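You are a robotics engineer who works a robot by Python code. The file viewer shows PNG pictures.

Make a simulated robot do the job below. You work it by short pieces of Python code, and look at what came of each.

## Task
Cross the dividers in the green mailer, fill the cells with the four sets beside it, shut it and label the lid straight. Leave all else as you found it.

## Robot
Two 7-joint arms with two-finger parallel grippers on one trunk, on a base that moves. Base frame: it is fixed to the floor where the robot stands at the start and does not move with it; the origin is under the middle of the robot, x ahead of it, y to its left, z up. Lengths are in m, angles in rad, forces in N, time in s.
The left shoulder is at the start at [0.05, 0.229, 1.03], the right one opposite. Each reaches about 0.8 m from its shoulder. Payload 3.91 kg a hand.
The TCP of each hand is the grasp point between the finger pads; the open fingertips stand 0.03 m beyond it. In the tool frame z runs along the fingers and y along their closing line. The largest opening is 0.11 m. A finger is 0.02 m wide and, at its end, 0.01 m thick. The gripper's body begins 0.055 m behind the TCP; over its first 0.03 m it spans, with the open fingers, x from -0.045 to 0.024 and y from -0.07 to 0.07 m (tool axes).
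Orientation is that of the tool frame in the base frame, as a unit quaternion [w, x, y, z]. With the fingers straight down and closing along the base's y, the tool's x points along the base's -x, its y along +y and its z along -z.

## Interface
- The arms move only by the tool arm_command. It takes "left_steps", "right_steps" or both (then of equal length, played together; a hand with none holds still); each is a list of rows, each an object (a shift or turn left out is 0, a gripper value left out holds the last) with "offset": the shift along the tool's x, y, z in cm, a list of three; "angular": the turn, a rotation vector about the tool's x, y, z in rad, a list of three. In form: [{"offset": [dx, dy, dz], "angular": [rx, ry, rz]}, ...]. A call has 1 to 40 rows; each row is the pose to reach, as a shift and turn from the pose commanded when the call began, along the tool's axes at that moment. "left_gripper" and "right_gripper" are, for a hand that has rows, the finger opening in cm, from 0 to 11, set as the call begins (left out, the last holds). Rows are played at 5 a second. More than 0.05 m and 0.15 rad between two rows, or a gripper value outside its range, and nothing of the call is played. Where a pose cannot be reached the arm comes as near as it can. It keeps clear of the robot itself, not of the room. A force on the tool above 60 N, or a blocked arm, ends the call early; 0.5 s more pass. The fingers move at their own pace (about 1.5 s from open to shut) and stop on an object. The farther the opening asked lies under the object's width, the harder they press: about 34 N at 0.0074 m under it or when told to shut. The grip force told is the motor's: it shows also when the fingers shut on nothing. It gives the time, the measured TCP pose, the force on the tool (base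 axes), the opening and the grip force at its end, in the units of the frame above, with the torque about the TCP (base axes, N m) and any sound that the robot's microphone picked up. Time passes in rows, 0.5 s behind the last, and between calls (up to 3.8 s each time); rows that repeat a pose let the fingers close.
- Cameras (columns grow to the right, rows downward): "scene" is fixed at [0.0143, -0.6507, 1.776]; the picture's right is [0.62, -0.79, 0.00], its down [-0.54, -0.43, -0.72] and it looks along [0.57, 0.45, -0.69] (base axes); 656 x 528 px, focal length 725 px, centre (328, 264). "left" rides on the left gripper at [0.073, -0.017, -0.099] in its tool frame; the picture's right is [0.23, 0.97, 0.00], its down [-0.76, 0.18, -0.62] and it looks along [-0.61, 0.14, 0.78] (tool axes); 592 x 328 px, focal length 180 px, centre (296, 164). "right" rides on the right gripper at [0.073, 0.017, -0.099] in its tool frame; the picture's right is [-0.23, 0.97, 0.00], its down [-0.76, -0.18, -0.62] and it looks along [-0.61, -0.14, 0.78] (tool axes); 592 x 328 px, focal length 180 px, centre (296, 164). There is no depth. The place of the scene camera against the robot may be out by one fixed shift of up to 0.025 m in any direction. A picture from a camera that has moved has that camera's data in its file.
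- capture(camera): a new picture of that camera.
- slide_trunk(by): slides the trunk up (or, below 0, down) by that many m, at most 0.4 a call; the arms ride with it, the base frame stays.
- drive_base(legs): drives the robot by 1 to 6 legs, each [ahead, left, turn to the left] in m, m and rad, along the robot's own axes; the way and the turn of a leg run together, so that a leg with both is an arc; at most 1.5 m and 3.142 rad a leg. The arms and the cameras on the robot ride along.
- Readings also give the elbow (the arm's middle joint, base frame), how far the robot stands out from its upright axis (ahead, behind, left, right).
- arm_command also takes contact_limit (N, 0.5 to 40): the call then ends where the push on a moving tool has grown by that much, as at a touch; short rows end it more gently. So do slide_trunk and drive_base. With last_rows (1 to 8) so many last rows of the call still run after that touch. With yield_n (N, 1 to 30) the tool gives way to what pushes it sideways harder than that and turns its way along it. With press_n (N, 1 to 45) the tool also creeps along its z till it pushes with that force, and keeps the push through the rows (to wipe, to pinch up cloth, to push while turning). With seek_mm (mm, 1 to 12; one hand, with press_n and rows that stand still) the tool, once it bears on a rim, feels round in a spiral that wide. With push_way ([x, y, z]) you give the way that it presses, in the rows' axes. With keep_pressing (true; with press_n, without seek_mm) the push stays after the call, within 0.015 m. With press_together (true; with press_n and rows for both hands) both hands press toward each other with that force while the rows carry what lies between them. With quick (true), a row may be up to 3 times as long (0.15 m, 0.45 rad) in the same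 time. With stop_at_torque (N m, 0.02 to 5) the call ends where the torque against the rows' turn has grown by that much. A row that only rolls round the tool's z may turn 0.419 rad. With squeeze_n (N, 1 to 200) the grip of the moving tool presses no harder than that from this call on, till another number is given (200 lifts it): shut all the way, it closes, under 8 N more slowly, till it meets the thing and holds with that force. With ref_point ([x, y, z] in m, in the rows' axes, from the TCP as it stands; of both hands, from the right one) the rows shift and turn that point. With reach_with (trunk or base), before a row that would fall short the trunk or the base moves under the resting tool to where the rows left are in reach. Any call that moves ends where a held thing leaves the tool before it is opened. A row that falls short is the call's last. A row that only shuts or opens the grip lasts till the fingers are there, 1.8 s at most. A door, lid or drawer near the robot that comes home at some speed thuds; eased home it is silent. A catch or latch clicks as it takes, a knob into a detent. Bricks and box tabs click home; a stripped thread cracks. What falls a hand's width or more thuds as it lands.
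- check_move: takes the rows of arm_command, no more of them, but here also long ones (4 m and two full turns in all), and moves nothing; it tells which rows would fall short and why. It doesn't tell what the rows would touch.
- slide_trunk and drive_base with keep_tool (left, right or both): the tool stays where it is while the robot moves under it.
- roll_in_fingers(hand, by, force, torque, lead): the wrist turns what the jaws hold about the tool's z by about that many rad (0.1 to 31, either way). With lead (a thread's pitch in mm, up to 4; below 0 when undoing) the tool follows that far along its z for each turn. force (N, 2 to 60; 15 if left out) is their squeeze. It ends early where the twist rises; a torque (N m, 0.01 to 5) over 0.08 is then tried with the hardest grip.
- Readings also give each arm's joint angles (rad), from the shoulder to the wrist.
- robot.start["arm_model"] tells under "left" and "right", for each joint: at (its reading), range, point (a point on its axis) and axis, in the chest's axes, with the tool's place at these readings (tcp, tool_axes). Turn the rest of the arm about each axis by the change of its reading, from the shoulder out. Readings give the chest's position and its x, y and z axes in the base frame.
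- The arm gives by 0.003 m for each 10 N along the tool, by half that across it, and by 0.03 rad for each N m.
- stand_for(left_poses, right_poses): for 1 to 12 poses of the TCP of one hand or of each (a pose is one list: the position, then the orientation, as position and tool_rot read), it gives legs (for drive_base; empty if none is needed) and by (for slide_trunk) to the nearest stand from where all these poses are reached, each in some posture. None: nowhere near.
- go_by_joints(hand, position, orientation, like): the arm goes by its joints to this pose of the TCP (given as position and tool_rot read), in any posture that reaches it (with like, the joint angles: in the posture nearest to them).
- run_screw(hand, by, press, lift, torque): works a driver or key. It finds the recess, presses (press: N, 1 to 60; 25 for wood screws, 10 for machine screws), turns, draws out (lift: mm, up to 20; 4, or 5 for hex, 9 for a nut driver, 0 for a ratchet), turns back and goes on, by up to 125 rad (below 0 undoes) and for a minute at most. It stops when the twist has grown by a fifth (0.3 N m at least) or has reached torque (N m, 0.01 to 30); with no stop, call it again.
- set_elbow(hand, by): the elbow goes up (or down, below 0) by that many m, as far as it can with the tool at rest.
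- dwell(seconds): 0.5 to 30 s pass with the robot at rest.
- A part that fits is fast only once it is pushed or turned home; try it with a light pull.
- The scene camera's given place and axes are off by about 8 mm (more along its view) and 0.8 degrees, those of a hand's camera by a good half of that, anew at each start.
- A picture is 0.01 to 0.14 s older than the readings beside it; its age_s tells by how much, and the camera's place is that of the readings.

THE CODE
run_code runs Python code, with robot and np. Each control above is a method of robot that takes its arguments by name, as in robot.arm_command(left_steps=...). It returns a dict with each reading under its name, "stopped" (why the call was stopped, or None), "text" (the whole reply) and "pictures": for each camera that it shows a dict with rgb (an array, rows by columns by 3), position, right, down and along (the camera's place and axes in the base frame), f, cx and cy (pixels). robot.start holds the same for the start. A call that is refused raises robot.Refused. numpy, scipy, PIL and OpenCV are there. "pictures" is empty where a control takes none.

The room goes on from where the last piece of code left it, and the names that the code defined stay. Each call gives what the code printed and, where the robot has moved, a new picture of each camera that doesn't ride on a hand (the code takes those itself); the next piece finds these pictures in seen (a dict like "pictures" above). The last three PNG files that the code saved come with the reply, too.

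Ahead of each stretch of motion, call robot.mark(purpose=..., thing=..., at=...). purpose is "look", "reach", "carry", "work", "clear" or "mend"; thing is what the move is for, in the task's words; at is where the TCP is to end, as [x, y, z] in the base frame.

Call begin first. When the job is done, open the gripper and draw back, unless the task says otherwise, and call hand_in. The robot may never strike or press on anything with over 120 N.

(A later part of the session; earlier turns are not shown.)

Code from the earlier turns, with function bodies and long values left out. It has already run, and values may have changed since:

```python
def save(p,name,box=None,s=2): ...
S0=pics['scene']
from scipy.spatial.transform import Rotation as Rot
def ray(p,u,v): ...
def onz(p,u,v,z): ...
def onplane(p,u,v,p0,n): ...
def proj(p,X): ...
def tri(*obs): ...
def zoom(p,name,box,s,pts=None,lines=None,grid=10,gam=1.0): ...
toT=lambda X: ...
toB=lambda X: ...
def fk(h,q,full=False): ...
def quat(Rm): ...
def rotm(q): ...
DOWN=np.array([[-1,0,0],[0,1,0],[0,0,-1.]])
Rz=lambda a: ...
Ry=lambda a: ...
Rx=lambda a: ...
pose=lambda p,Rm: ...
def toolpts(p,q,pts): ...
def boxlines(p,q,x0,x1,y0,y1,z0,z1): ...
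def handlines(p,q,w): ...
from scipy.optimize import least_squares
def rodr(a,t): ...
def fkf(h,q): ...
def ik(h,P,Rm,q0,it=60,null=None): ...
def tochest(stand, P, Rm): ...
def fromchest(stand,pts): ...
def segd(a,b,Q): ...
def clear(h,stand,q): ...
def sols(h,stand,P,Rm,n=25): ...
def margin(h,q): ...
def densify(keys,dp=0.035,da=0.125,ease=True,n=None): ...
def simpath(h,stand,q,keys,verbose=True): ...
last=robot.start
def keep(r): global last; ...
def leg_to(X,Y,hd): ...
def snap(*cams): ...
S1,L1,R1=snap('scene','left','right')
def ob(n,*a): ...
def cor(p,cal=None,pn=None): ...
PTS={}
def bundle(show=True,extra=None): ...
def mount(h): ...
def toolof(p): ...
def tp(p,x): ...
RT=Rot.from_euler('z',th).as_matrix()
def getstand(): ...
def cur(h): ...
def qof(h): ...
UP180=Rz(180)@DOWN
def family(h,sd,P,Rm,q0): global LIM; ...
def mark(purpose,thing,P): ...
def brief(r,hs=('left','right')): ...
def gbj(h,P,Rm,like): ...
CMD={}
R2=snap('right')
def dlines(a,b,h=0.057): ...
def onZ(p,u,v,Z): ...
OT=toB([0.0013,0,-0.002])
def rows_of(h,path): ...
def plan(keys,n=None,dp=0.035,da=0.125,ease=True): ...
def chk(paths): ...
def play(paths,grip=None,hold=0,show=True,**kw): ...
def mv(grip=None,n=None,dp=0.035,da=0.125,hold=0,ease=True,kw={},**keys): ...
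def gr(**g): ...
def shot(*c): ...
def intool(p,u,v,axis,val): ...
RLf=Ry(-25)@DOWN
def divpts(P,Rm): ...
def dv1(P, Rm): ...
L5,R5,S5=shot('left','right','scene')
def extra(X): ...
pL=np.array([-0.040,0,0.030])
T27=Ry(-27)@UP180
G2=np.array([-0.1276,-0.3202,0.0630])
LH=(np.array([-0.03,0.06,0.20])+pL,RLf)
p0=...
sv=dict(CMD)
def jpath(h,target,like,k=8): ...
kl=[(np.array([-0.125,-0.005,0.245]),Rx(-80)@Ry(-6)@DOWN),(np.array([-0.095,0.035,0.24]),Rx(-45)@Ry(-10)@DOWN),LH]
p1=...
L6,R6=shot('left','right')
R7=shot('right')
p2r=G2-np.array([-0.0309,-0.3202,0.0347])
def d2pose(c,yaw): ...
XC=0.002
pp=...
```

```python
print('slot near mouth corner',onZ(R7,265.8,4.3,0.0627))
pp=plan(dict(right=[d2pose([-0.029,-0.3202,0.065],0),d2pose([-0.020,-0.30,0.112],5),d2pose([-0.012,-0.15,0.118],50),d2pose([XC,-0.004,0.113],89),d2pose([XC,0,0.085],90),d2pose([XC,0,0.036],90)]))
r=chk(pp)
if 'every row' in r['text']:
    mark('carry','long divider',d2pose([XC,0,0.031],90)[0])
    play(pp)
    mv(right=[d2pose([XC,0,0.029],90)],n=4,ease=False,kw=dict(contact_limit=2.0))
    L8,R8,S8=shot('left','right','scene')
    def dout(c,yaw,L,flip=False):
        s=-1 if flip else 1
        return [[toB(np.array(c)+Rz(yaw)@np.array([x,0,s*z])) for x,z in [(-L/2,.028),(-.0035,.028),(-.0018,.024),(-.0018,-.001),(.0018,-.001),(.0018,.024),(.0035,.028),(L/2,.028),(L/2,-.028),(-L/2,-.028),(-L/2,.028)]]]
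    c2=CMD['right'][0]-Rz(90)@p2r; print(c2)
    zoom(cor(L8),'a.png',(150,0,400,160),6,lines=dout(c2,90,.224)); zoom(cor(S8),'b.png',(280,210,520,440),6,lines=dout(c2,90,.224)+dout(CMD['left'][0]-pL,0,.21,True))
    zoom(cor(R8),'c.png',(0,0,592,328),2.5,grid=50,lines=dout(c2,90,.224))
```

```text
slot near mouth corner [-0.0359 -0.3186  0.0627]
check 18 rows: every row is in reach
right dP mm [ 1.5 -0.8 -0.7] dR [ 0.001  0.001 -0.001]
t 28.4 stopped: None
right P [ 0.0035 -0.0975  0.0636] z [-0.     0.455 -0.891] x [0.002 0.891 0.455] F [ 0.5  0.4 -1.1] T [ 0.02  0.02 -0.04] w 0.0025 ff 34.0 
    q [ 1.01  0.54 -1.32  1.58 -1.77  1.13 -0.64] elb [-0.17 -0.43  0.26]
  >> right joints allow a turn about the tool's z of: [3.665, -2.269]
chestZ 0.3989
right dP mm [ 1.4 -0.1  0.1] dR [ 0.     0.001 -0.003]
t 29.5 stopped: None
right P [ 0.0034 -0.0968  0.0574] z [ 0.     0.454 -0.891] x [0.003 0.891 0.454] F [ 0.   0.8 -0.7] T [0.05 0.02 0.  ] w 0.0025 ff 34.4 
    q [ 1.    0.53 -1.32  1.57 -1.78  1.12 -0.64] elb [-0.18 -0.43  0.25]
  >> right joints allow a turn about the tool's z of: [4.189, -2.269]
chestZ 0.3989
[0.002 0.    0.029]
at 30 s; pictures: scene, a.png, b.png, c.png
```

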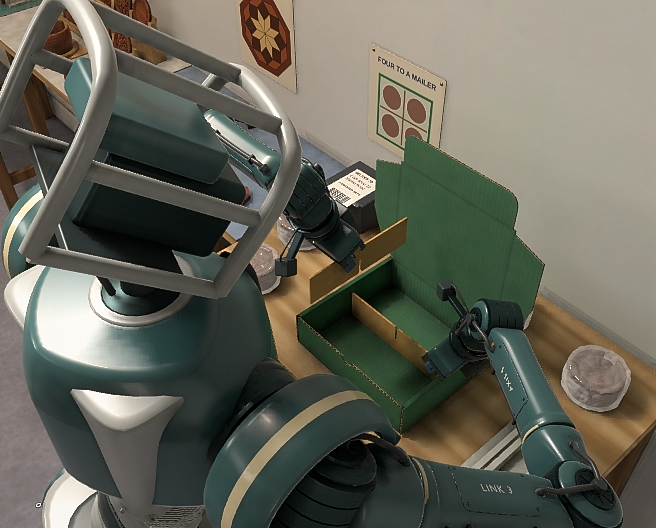

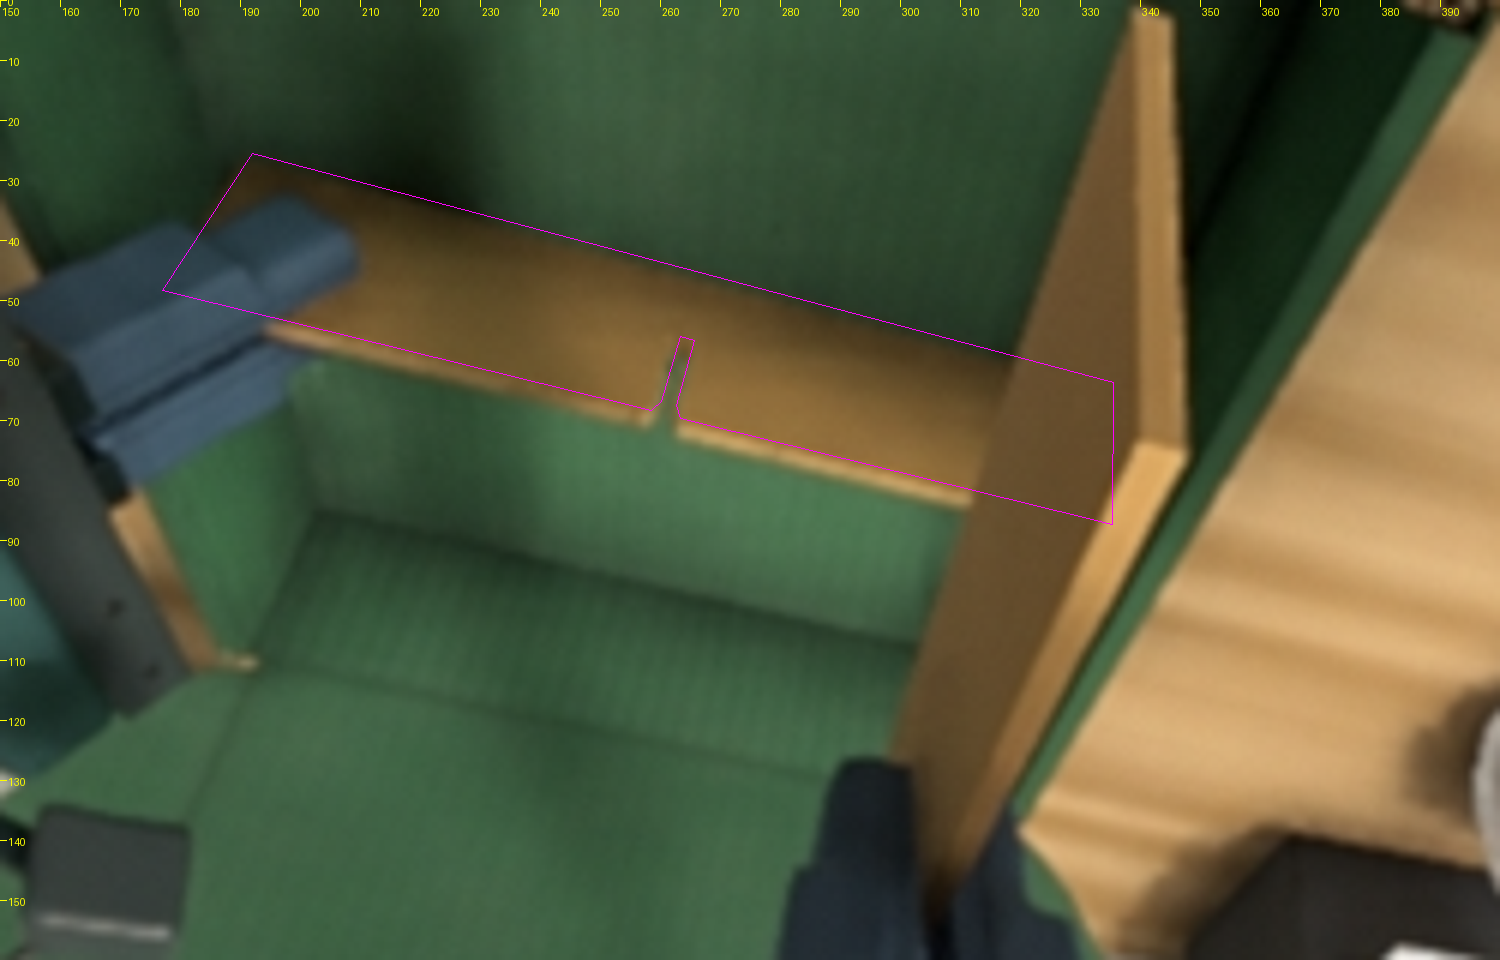

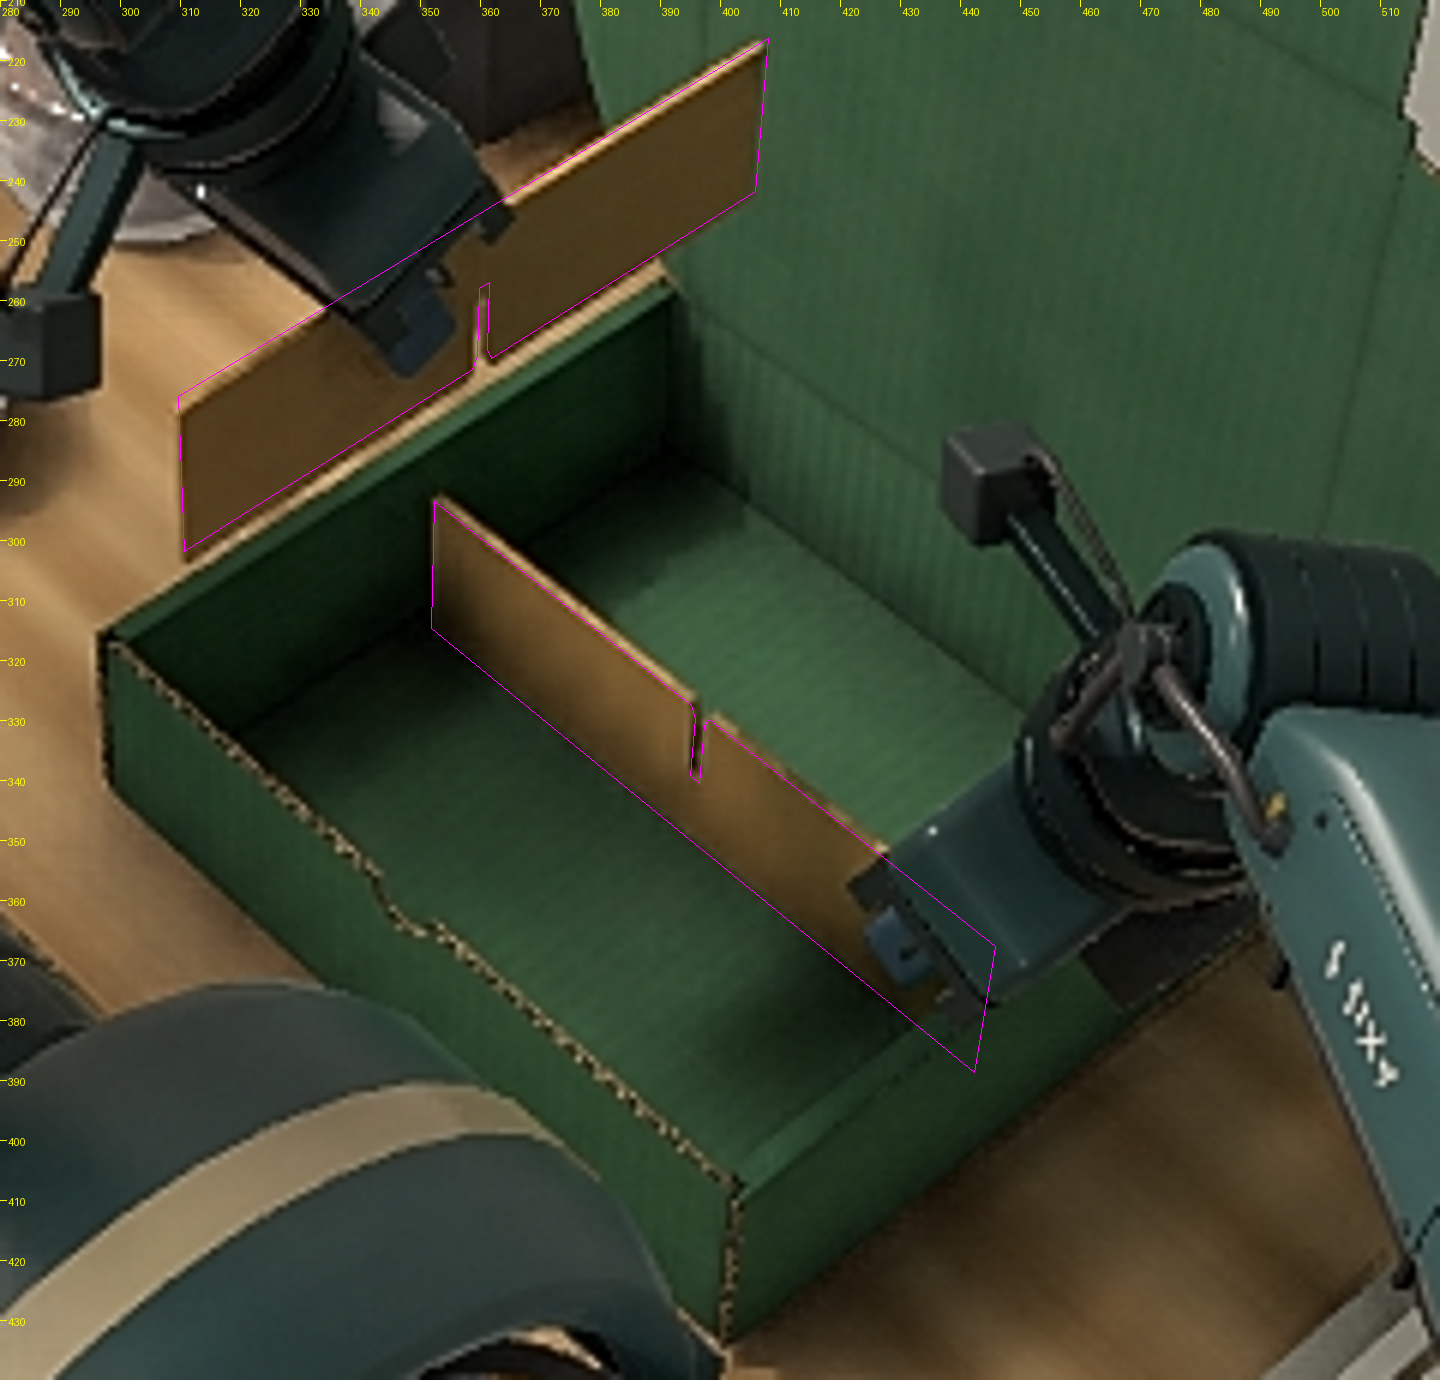

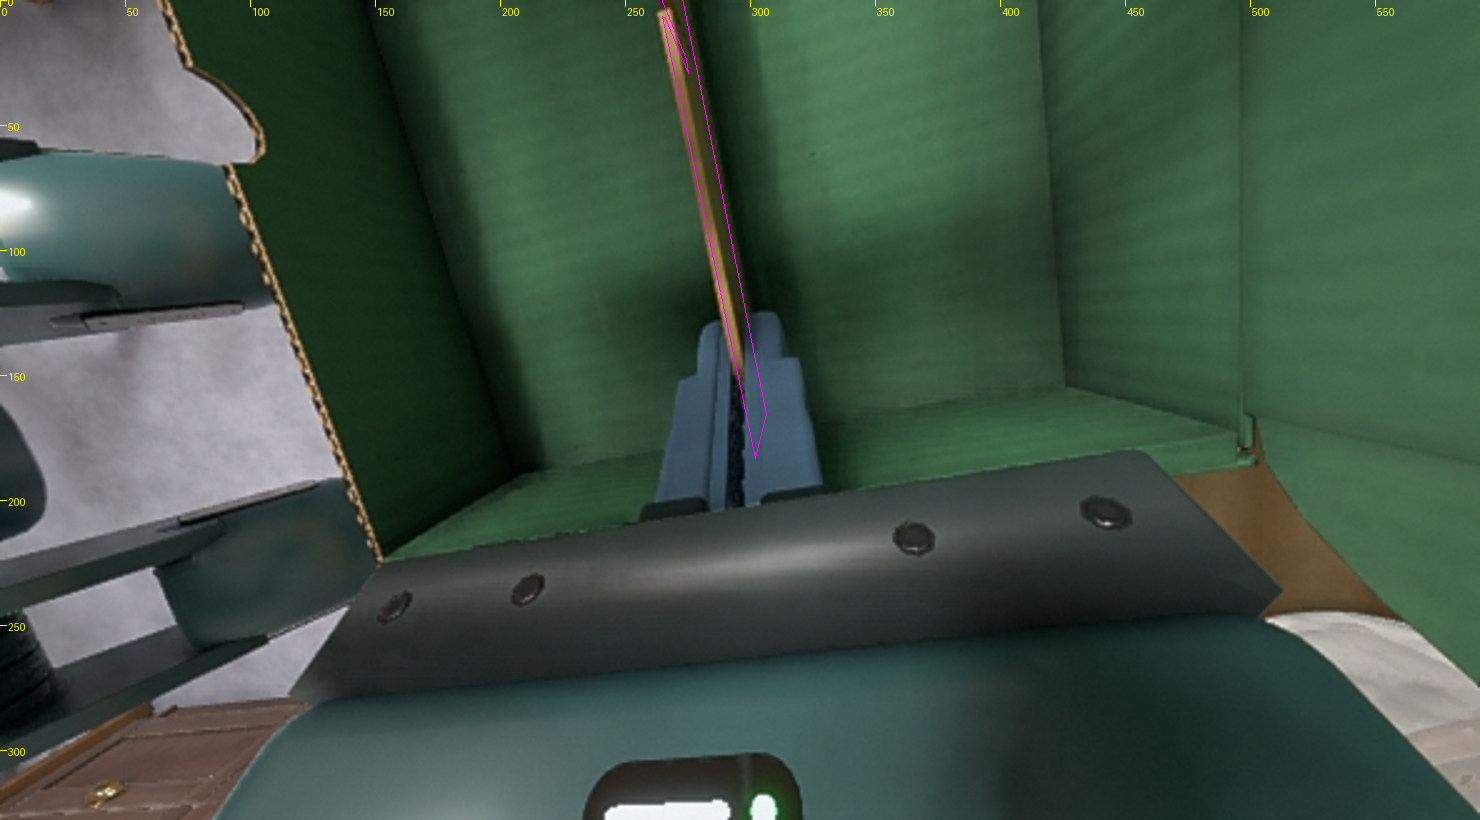

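```python
X,e=tri((cor(L8),260.3,71.0),(cor(S8),397,327.8)); print('lower slot',toT(X),e)
for p in (L8,L6,R8):
    P,Rm=toolof(p); print(p['cam'],(toT(P)-CMD[p['cam']][0])*1000,Rot.from_matrix(RT.T@Rm@CMD[p['cam']][1].T).as_rotvec())
def onT(p,u,v,axis,val):
    n=RT[:,axis]; return toT(onplane(cor(p),u,v,OT+n*val,n))
print('upper slot by scene',onT(S8,360.5,271.3,1,0.0585),'corners',onT(S8,310.5,303,1,.0585),onT(S8,406,242.3,1,.0585),onT(S8,309.8,278.3,1,.0585),onT(S8,408,217.8,1,.0585))
print('lower by scene',onT(S8,397,327.8,0,0.0034),onT(S8,352.7,292.7,0,0.0034),onT(S8,427.5,351.8,0,0.0034))
print('lower by left',onT(L8,260.3,71,0,0.0034),onT(L8,311,83.2,0,0.0034),onT(L8,195,54.7,0,0.0034))
print('floor edge',onT(R8,425.5,154.5,0,0.111),onT(L8,203,85,0,.111))
print(last['text'])
```

```text
lower slot [ 0.0022 -0.0004  0.0603] [0.0004 0.0004]
left [-0.432  -2.0685 -0.4263] [ 0.0028 -0.0009 -0.0003]
left [-0.3187 -2.0589 -0.2021] [ 0.0028 -0.0012 -0.0004]
right [0.6544 0.7316 0.0773] [ 0.0041  0.001  -0.0026]
upper slot by scene [-0.0311  0.0585  0.1724] corners [-0.1368  0.0585  0.1721] [0.0735 0.0585 0.173 ] [-0.1363  0.0585  0.2255] [0.0733 0.0585 0.2268]
lower by scene [0.0034 0.0009 0.0577] [0.0034 0.1127 0.0577] [ 0.0034 -0.07    0.0581]
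lower by left [ 0.0034 -0.0005  0.0595] [0.0034 0.0742 0.0589] [ 0.0034 -0.0891  0.0589]
floor edge [ 0.111  -0.1217 -0.0001] [ 0.111  -0.1226  0.0038]
t: 29.5
left_position: [0.6807, -0.1555, 1.0105]
left_tool_rot: [0.217, 0.093, 0.972, -0.02]
left_ft_force: [0.1, 1.2, 0.4]
left_torque: [-0.02, 0.01, 0.01]
left_gripper_width: 0.0019
left_finger_force: 34.1
left_joint angles: [1.548, 0.7, -1.538, 2.295, 1.133, -1.602, 1.576]
left_elbow: [0.6419, 0.1574, 1.1731]
right_position: [0.7244, -0.3241, 0.8374]
right_tool_rot: [-0.149, 0.751, 0.618, 0.18]
right_ft_force: [0.2, 0.8, -0.7]
right_torque: [0.05, 0.01, 0.0]
right_gripper_width: 0.0025
right_finger_force: 34.4
right_joint angles: [1.0, 0.534, -1.319, 1.571, -1.777, 1.124, -0.642]
right_elbow: [0.4846, -0.6124, 1.0335]
right joints allow a turn about the tool's z of: [4.189, -2.269]
trunk travel left (down, up): [-0.399, 0.104]
robot x, y, heading: [0.2715, -0.1971, -0.187]
stands out: [0.521, 0.295, 0.472, 0.439]
chest position: [0.2742, -0.1954, 1.1789]
chest axes: [[0.9834, -0.1815, 0.0], [0.1815, 0.9834, 0.0], [0.0, 0.0, 1.0]]
at 30 s; pictures: none, as the robot has not moved
```

```python
cU=np.array([0.003,0.0008,0.091])
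pp=plan(dict(left=[(cU+pL+[-0.008,0.008,0.045],RLf),(cU+pL,RLf)]))
r=chk(pp)
if 'every row' in r['text']:
    mark('carry','short divider',cU+pL)
    play(pp)
    L9,R9,S9=shot('left','right','scene')
    c2=np.array([0.003,0,0.030])
    zoom(cor(S9),'a.png',(330,250,470,380),10,gam=.6,lines=dout(c2,90,.224)+dout(cU,0,.21,True))
    zoom(cor(L9),'b.png',(200,0,420,220),5,gam=.7,lines=dout(c2,90,.224))
    zoom(cor(R9),'c.png',(0,0,592,200),2.5,grid=50)
```

```text
check 5 rows: every row is in reach
left dP mm [ 0.1 -0.2 -0.7] dR [-0.001 -0.001 -0.   ]
t 31.0 stopped: None
left P [-0.0369  0.0006  0.1203] z [ 0.424 -0.001 -0.906] x [-0.906 -0.    -0.424] F [ 0.2 -0.4  0.1] T [ 0.02 -0.01  0.01] w 0.0019 ff 33.8 
    q [ 1.35  0.47 -1.7   2.01  0.85 -1.46  1.62] elb [-0.14  0.3   0.34]
  >> left joints allow a turn about the tool's z of: [5.236, -2.443]
chestZ 0.4002
at 31 s; pictures: scene, a.png, b.png, c.png
```

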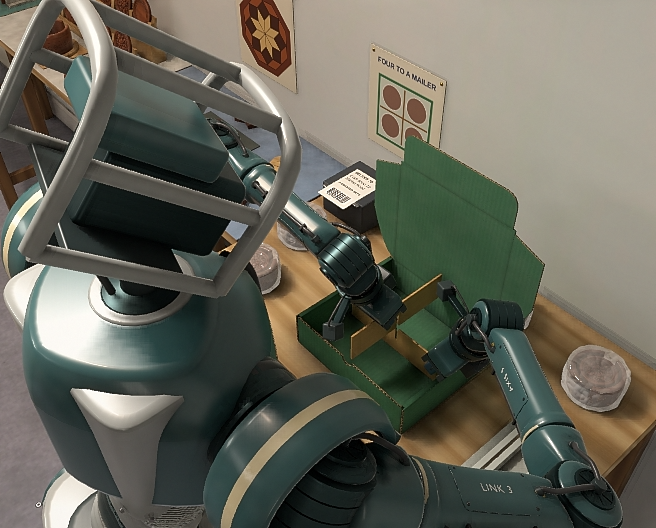

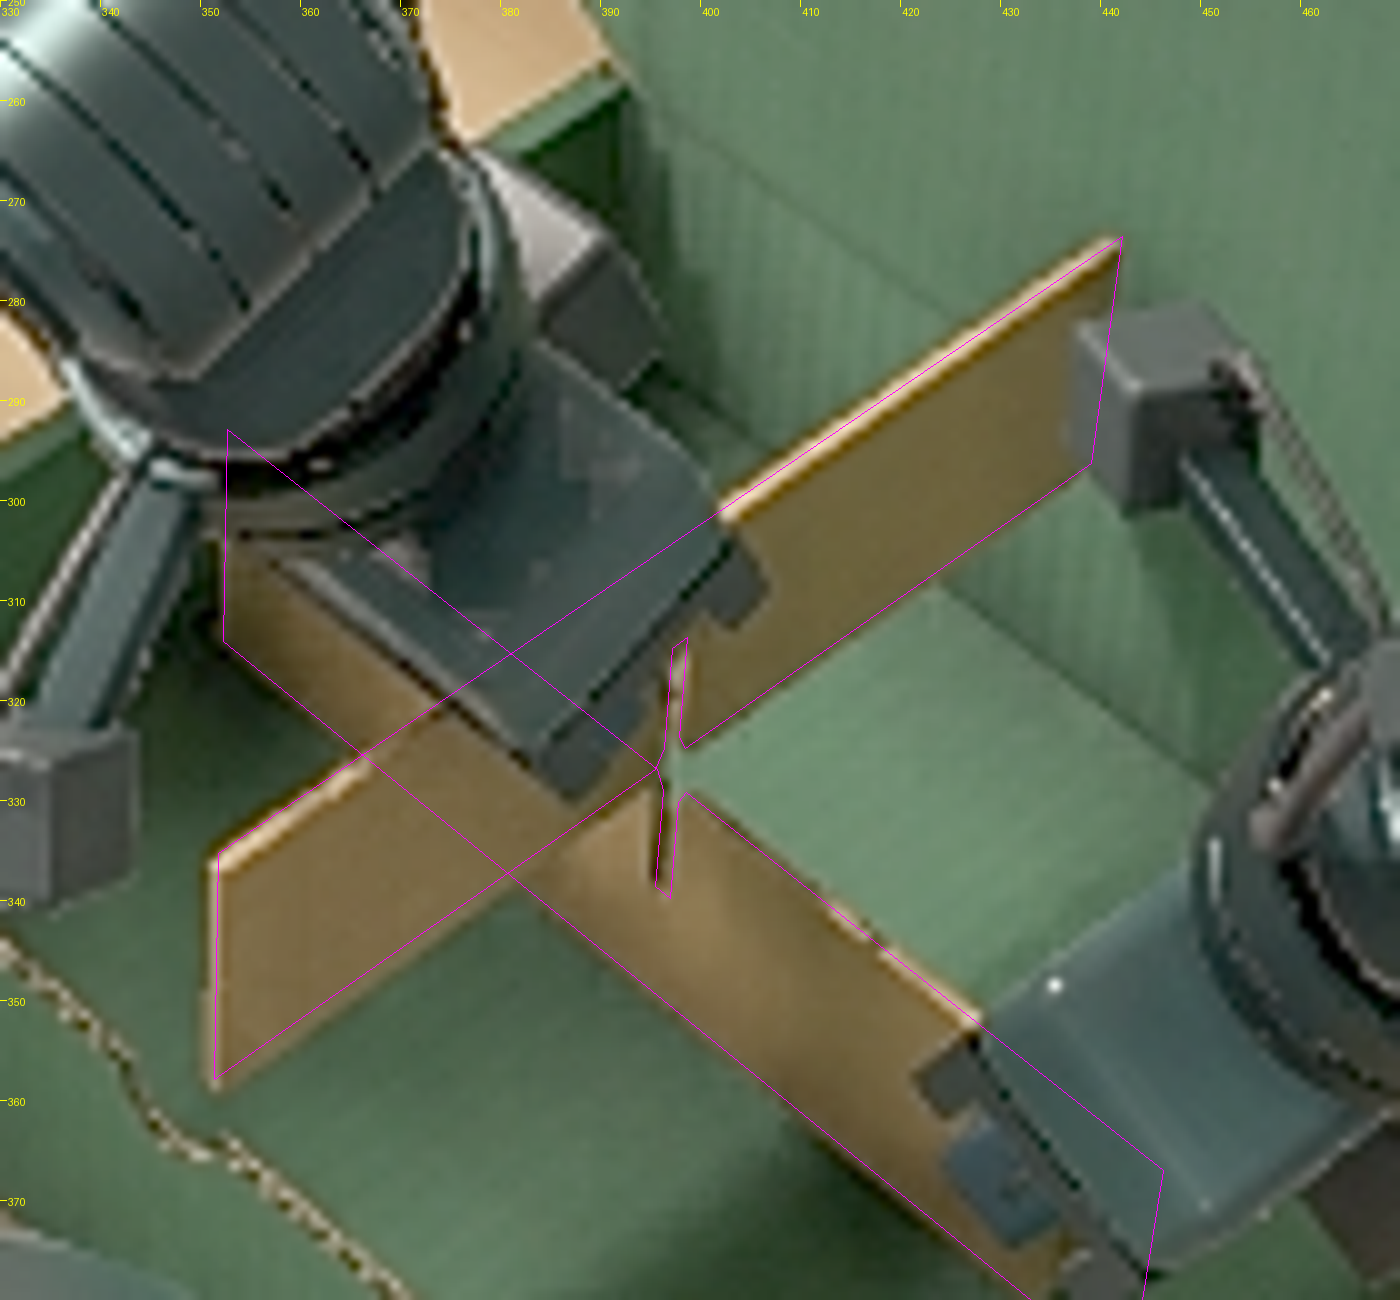

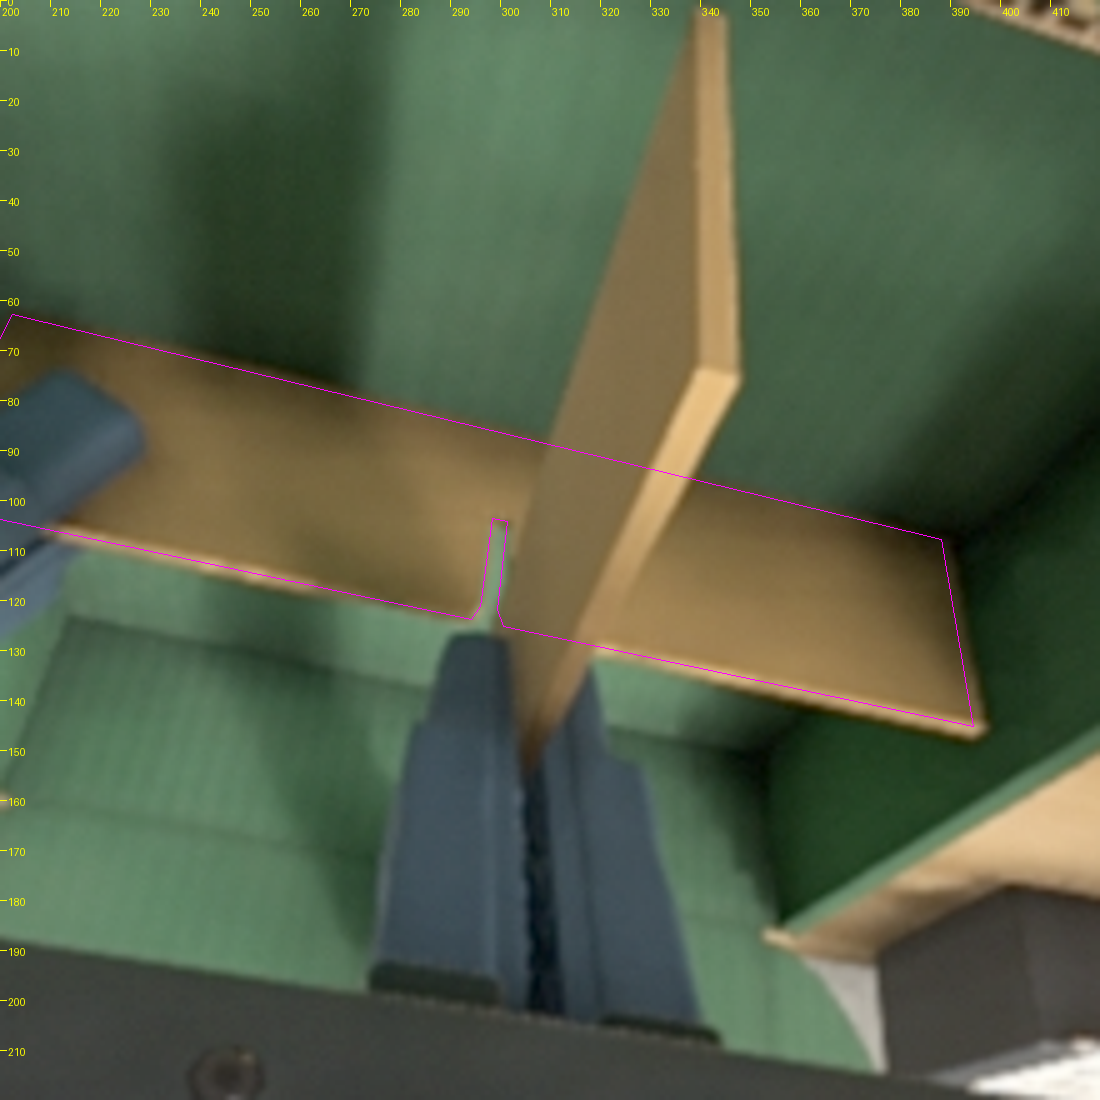

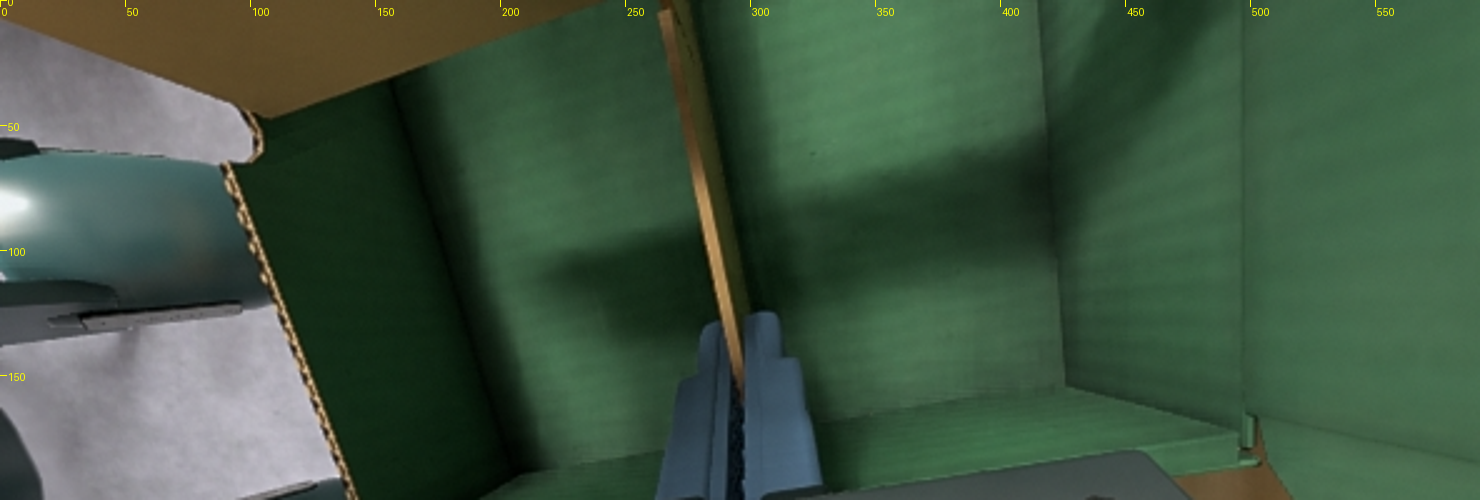

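```python
cF=np.array([0.003,0.0006,0.0295])
mark('work','cross the dividers',cF+pL)
r=mv(left=[(cF+pL,RLf)],n=12,ease=False,kw=dict(contact_limit=6.0))
print(r['right_ft_force'],r['right_torque'])
L10,R10,S10=shot('left','right','scene')
zoom(cor(S10),'a.png',(330,250,470,380),10,gam=.6,lines=dout(c2,90,.224)+dout(cur('left')[0]-pL,0,.21,True))
zoom(cor(L10),'b.png',(100,0,520,220),3,gam=.7,grid=20)
zoom(cor(R10),'c.png',(0,0,592,200),2.5,grid=50)
```

```text
left resync
left dP mm [ 0.7 -0.1  2.1] dR [-0.001 -0.001 -0.   ]
t 34.2 stopped: stopped in row 12 (left hand): the force on the tool changed by as much as was asked; the commanded pose now lies on the row's line, as far along as the tool got
left P [-0.0363  0.0005  0.0616] z [ 0.424 -0.001 -0.906] x [-0.906 -0.    -0.424] F [ 2.4 -0.3  1.6] T [-0.03  0.03 -0.01] w 0.0019 ff 34.3 
    q [ 1.25  0.45 -1.78  1.93  0.73 -1.37  1.64] elb [-0.14  0.29  0.31]
  >> left joints allow a turn about the tool's z of: [5.236, -2.443]
  >> stopped in row 12 (left hand): the force on the tool changed by as much as was asked; the commanded pose now lies on the row's line, as far along as the tool got
chestZ 0.3981
[-1.4, 0.7, 0.2] [0.05, 0.04, 0.1]
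at 34 s; pictures: scene, a.png, b.png, c.png
```

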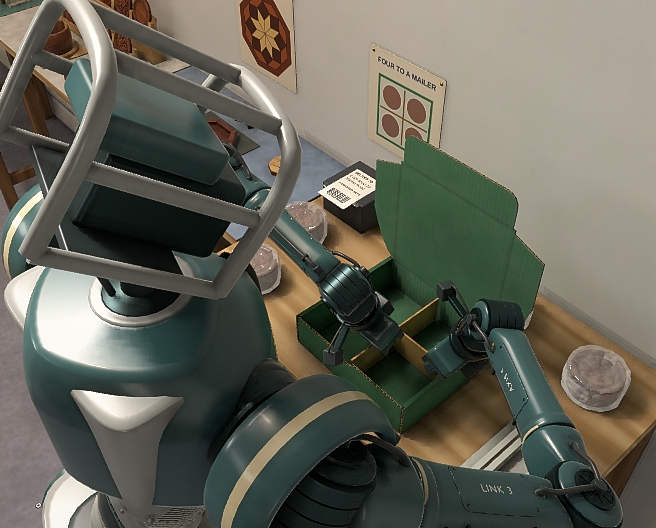

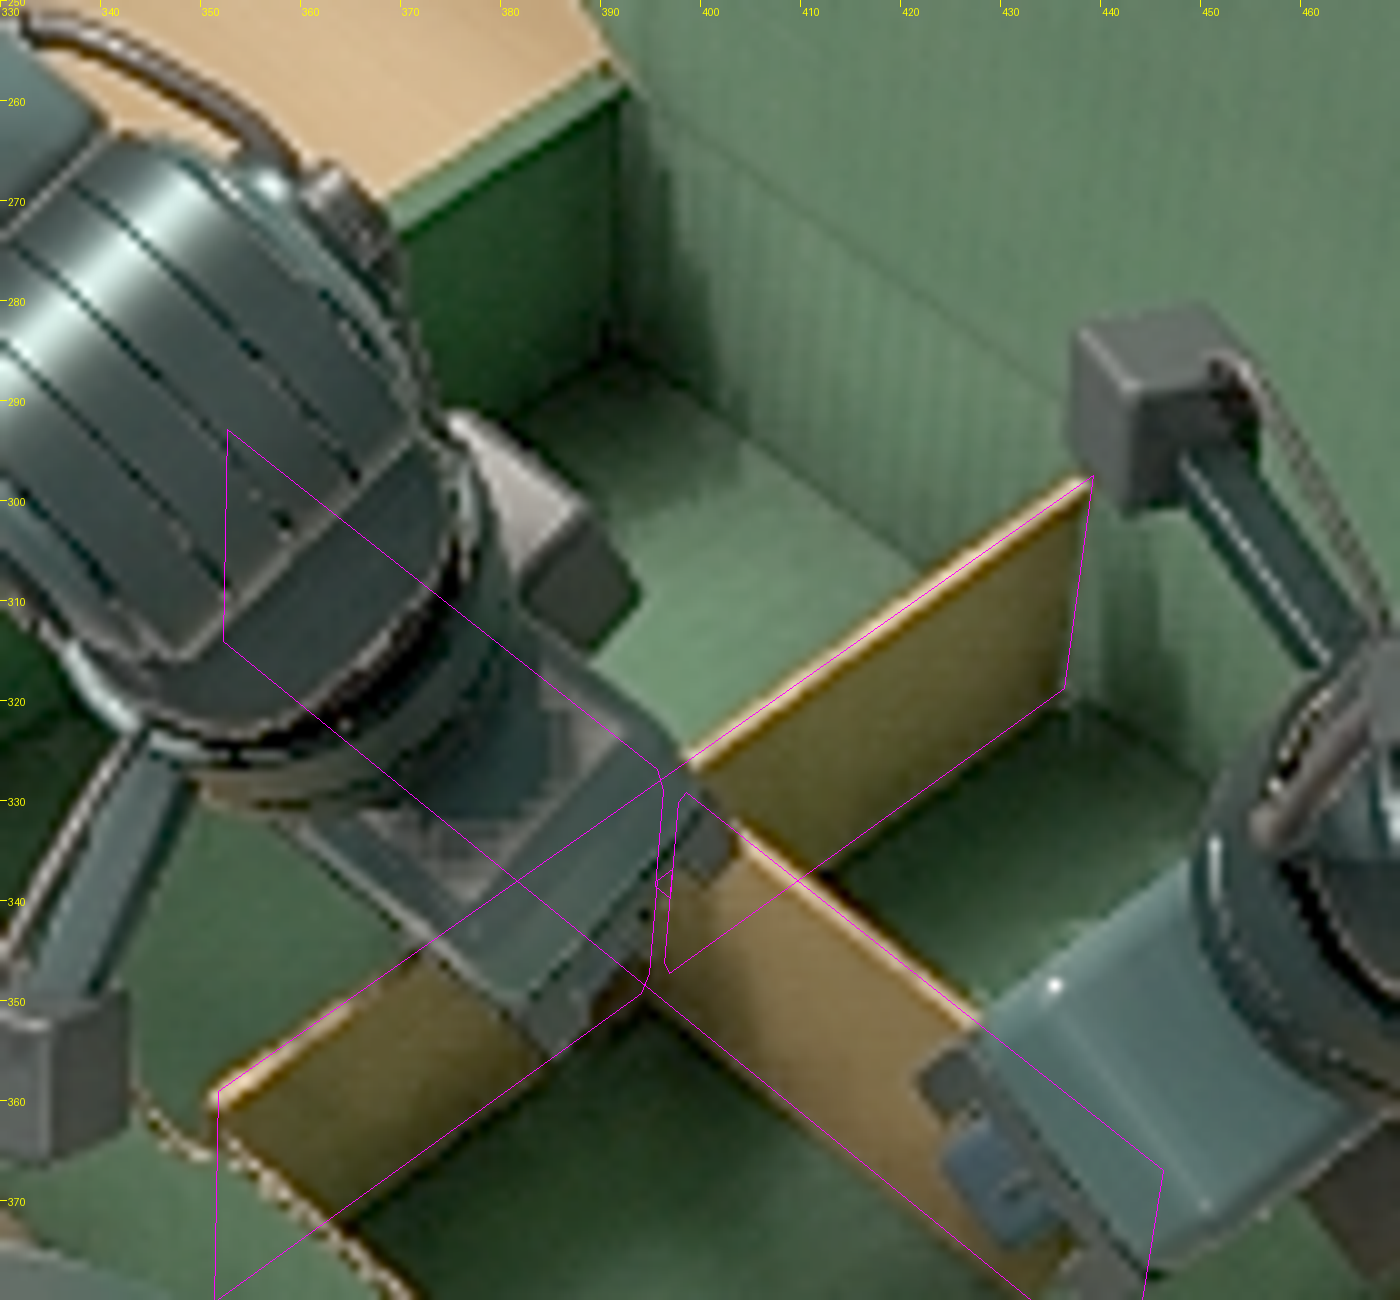

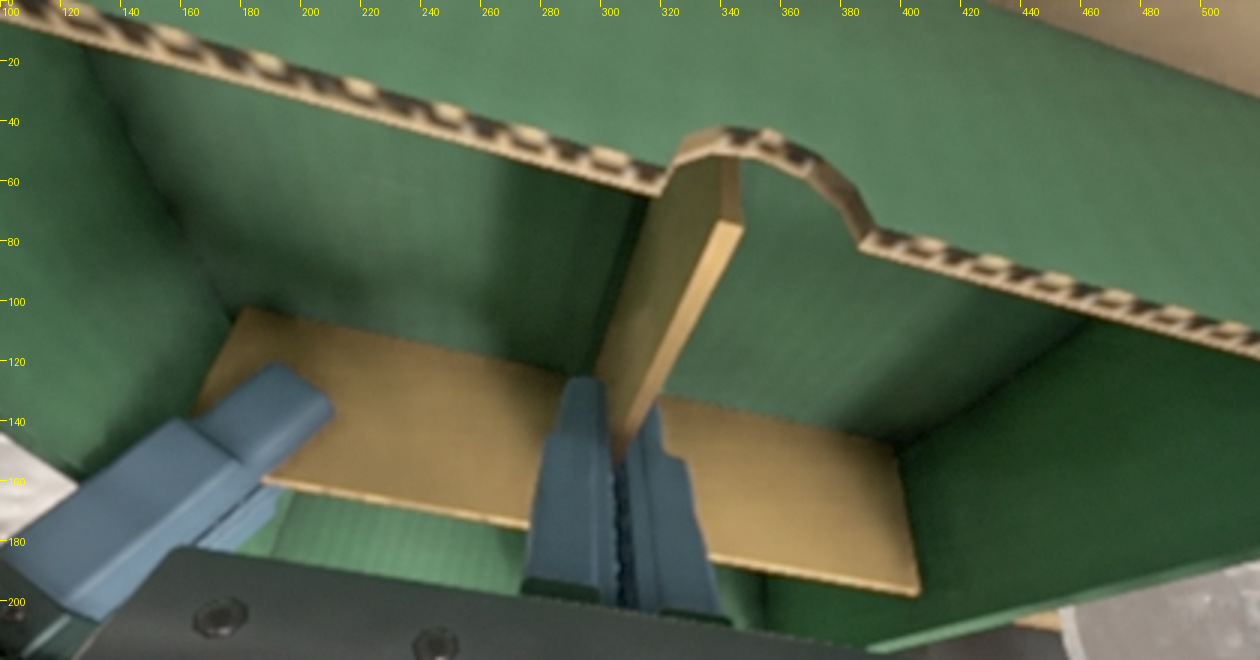

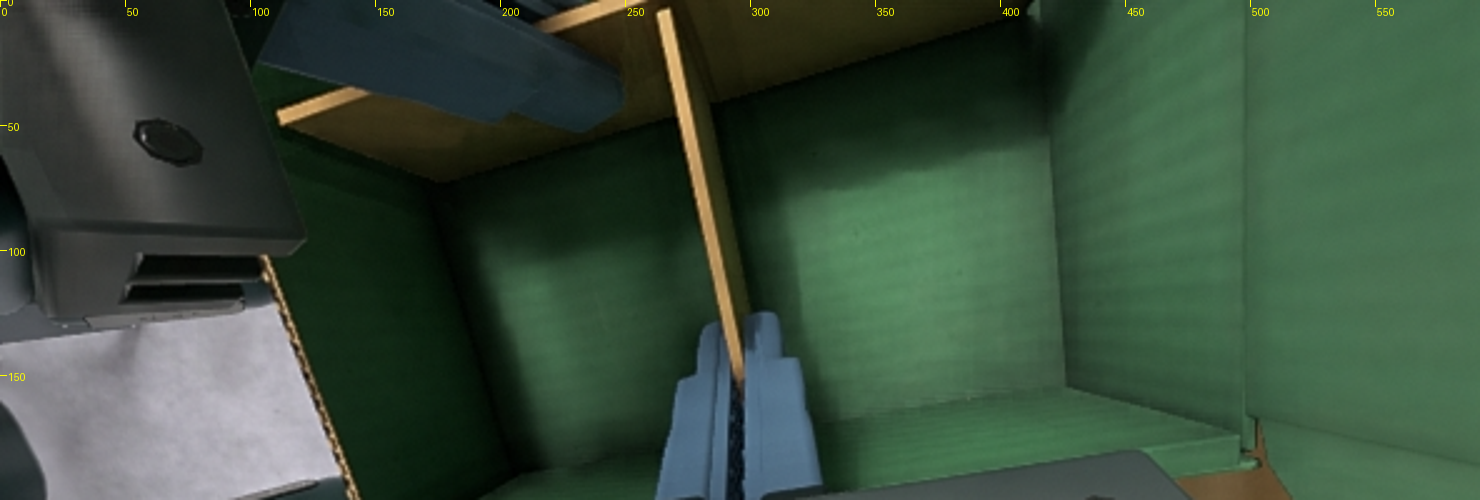

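```python
from scipy.spatial import ConvexHull
ang=np.linspace(0,2*np.pi,72,endpoint=False)
def cylpts(x,y,r,h,z0=0,ch=0.005):
    return np.vstack([np.c_[x+rr*np.cos(ang),y+rr*np.sin(ang),np.full(72,z0+z)] for rr,z in ((r-ch,0),(r,ch),(r,h-ch),(r-ch,h))])
def hulld(p,Q,uv):
    U=proj(p,toB(Q)); H=ConvexHull(U); return (np.array(uv)@H.equations[:,:2].T+H.equations[:,2]).max(1)
def hullline(p,Q):
    B=toB(Q); H=ConvexHull(proj(p,B)); return [list(B[np.r_[H.vertices,H.vertices[0]]])]
SIL={'A':[(S0,[(227.2,266.7),(231.7,252.2),(243.9,243.1),(256.1,242.2),(268.3,245.6),(278.3,255.6),(281.3,267.8),(280,281.1),(270.6,291.3),(257.2,295.6),(241.7,294.4),(233.3,288.9),(228.3,275.6)]),(L1,[(408.3,91.7),(415,76.7),(428.3,66.3),(443.3,63),(458.3,66.3),(465.5,76.7),(464.2,88.3),(453.3,103.3),(436.7,111.7),(423.3,110),(411.7,101.7)]),(L6,[(441,66),(460,36),(490,18),(527,9),(552,22),(561,44),(540,74),(505,95),(470,102),(449,92)])],
'B':[(S0,[(276.9,223.3),(278.9,211.7),(288.3,203.3),(300.6,200.8),(315,203.1),(325.6,212.2),(327.8,225.6),(326.7,236.7),(320.6,245.6),(303.9,250.7),(289.4,247.8),(278.3,236.7)]),(L1,[(389.8,141.7),(395,130.8),(410,123.3),(423.3,125.8),(433.7,138.3),(428.3,150.8),(408.3,160),(395,153.3)]),(L6,[(395.5,130),(405,112.5),(432,106),(451,113),(457,132),(445,146),(420,152.5),(400,146)])],
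'D':[(S0,[(560.9,382.5),(565,363.8),(575,349.4),(591.3,344.5),(608.8,348.8),(623.8,360),(631.4,375),(625.6,393.8),(617.5,407.8),(600,412.3),(580,406.9),(567.5,396.3)]),(R1,[(316.9,170),(321.3,159.4),(332.5,154.8),(345,158.1),(350.4,172.5),(346.3,181.9),(333.8,187.1),(321.3,182.5)]),(L5,[(338.9,154.3),(342.9,135.7),(351.4,132.1),(364.3,133.6),(368.9,145.7),(364.3,162.9),(354.3,167.1),(341.4,162.9)])],
'C':[(S0,[(503,333.3),(512,334),(520,332),(527.5,328),(531,319),(533.3,311)]),(R1,[(378,164),(380.5,157.5),(383.5,155.3),(381,170)]),(R8,[(510,246),(535,244.5),(562,249)])]}
SET={}
def fitset(n,x0,fix=None):
    f=lambda x:np.concatenate([hulld(cor(p),cylpts(*(x if fix is None else list(x)+list(fix))),uv) for p,uv in SIL[n]])
    s=least_squares(f,x0,x_scale=.01,loss='soft_l1'); SET[n]=s.x[:2]; print(n,s.x,'rms',np.sqrt((s.fun**2).mean()).round(2)); return s.x
for n,x0 in dict(A=(-.08,.3),B=(.07,.34),D=(.19,-.28)).items(): xx=fitset(n,list(x0)+[.05,.058])
fitset('C',[.22,-.08],fix=xx[2:])
zoom(cor(L6),'a.png',(340,0,592,200),5,lines=hullline(cor(L6),cylpts(*SET['A'],*xx[2:]))+hullline(cor(L6),cylpts(*SET['B'],*xx[2:])))
zoom(cor(R10),'b.png',(420,130,592,328),5,gam=.7)
```

```text
A [-0.0721  0.3076  0.0513  0.0521] rms 0.96
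B [0.0767 0.3427 0.0506 0.0546] rms 0.8
D [ 0.1904 -0.2749  0.0518  0.0528] rms 0.51
C [ 0.1246 -0.1396] rms 9.86
at 34 s; pictures: a.png, b.png
```

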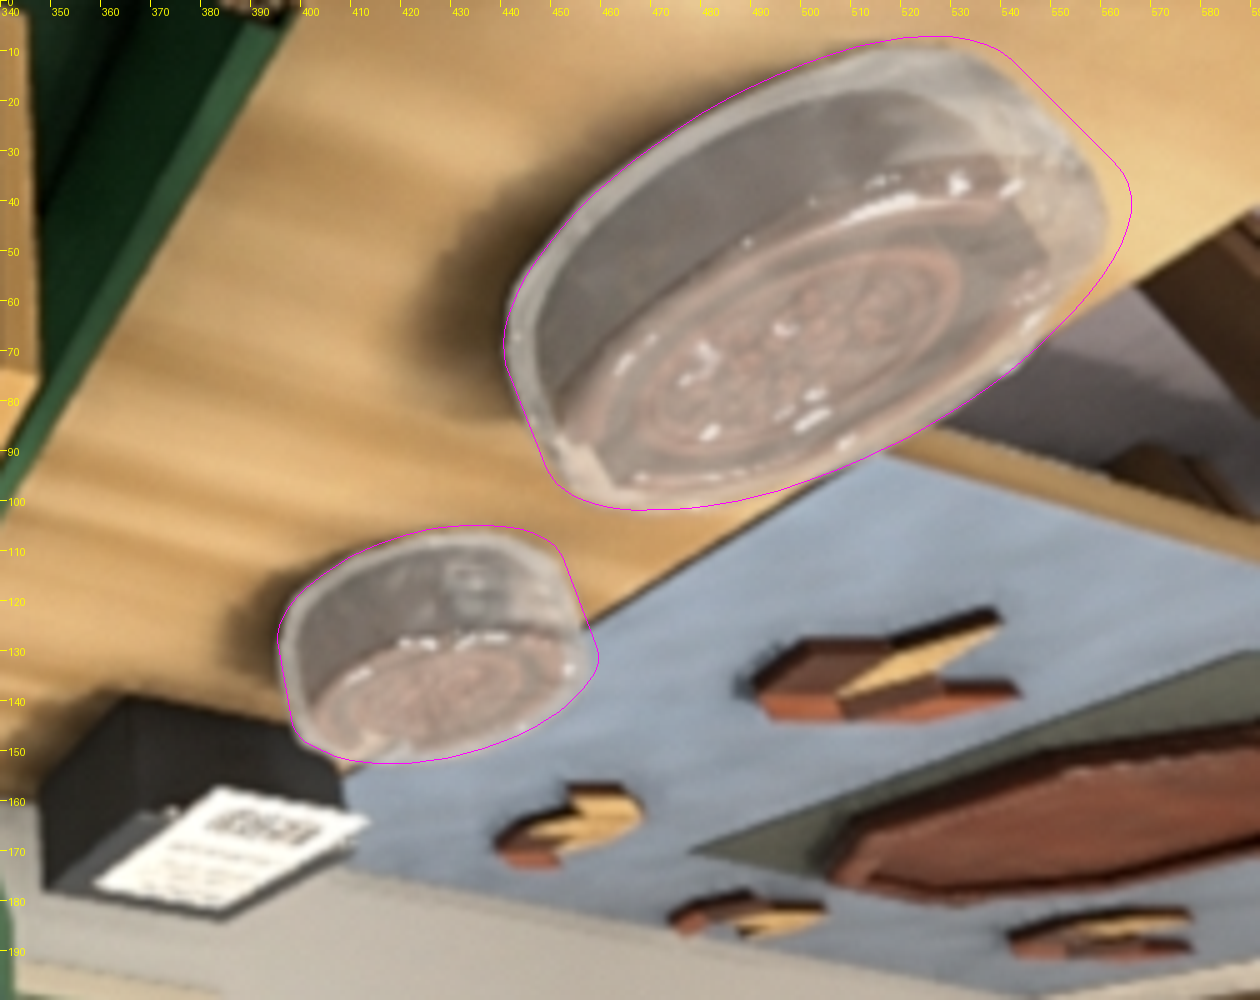

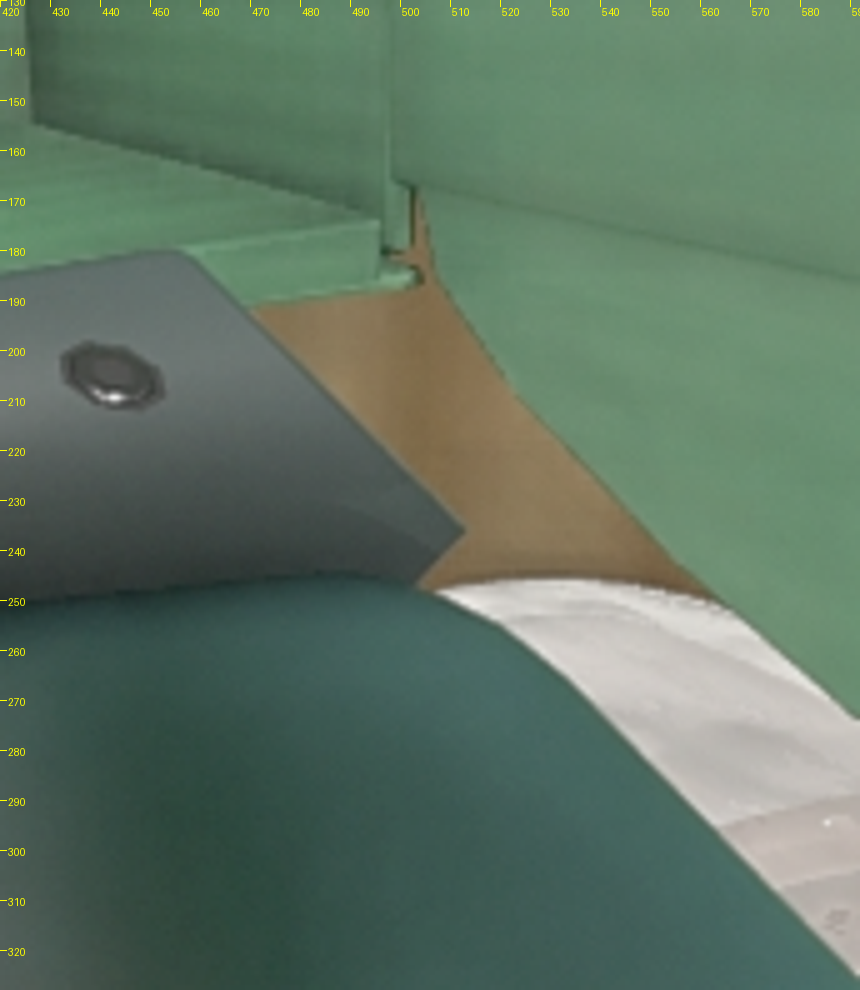

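```python
SIL['C']=SIL['C'][:2]; fitset('C',[.22,-.08],fix=[.0512,.053])
zoom(R6,'a.png',(160,150,400,240),6,gam=.6)
zoom(R8,'b.png',(0,0,180,328),4,gam=.6)
zoom(R2,'c.png',(200,150,400,230),6,gam=.6)
sd=getstand(); print(sd)
for p,u,v in ((R6,180,215),(R6,310,195),(R6,300,190),(R2,315,188),(R2,290,192),(R2,250,198)):
    print(p['id'],u,v,[(onZ(p,u,v,z-0.78)[:2]-sd[:2]).round(3).tolist() for z in (0.05,0.15,0.3,0.5)])
```

```text
C [ 0.2092 -0.0713] rms 0.44
(np.float64(-0.4629677499359723), np.float64(-0.05517789836366445), np.float64(0.21568923105360482), np.float64(0.3981))
14 180 215 [[0.004, 0.618], [0.042, 0.519], [0.1, 0.372], [0.177, 0.174]]
14 310 195 [[0.003, -0.176], [0.041, -0.188], [0.1, -0.205], [0.177, -0.227]]
14 300 190 [[0.039, -0.129], [0.074, -0.146], [0.126, -0.17], [0.195, -0.203]]
6 315 188 [[-0.468, -0.128], [-0.363, -0.138], [-0.206, -0.152], [0.003, -0.171]]
6 290 192 [[-0.468, 0.069], [-0.363, 0.039], [-0.206, -0.006], [0.003, -0.066]]
6 250 198 [[-0.463, 0.4], [-0.359, 0.336], [-0.202, 0.239], [0.006, 0.11]]
at 34 s; pictures: a.png, b.png, c.png
```

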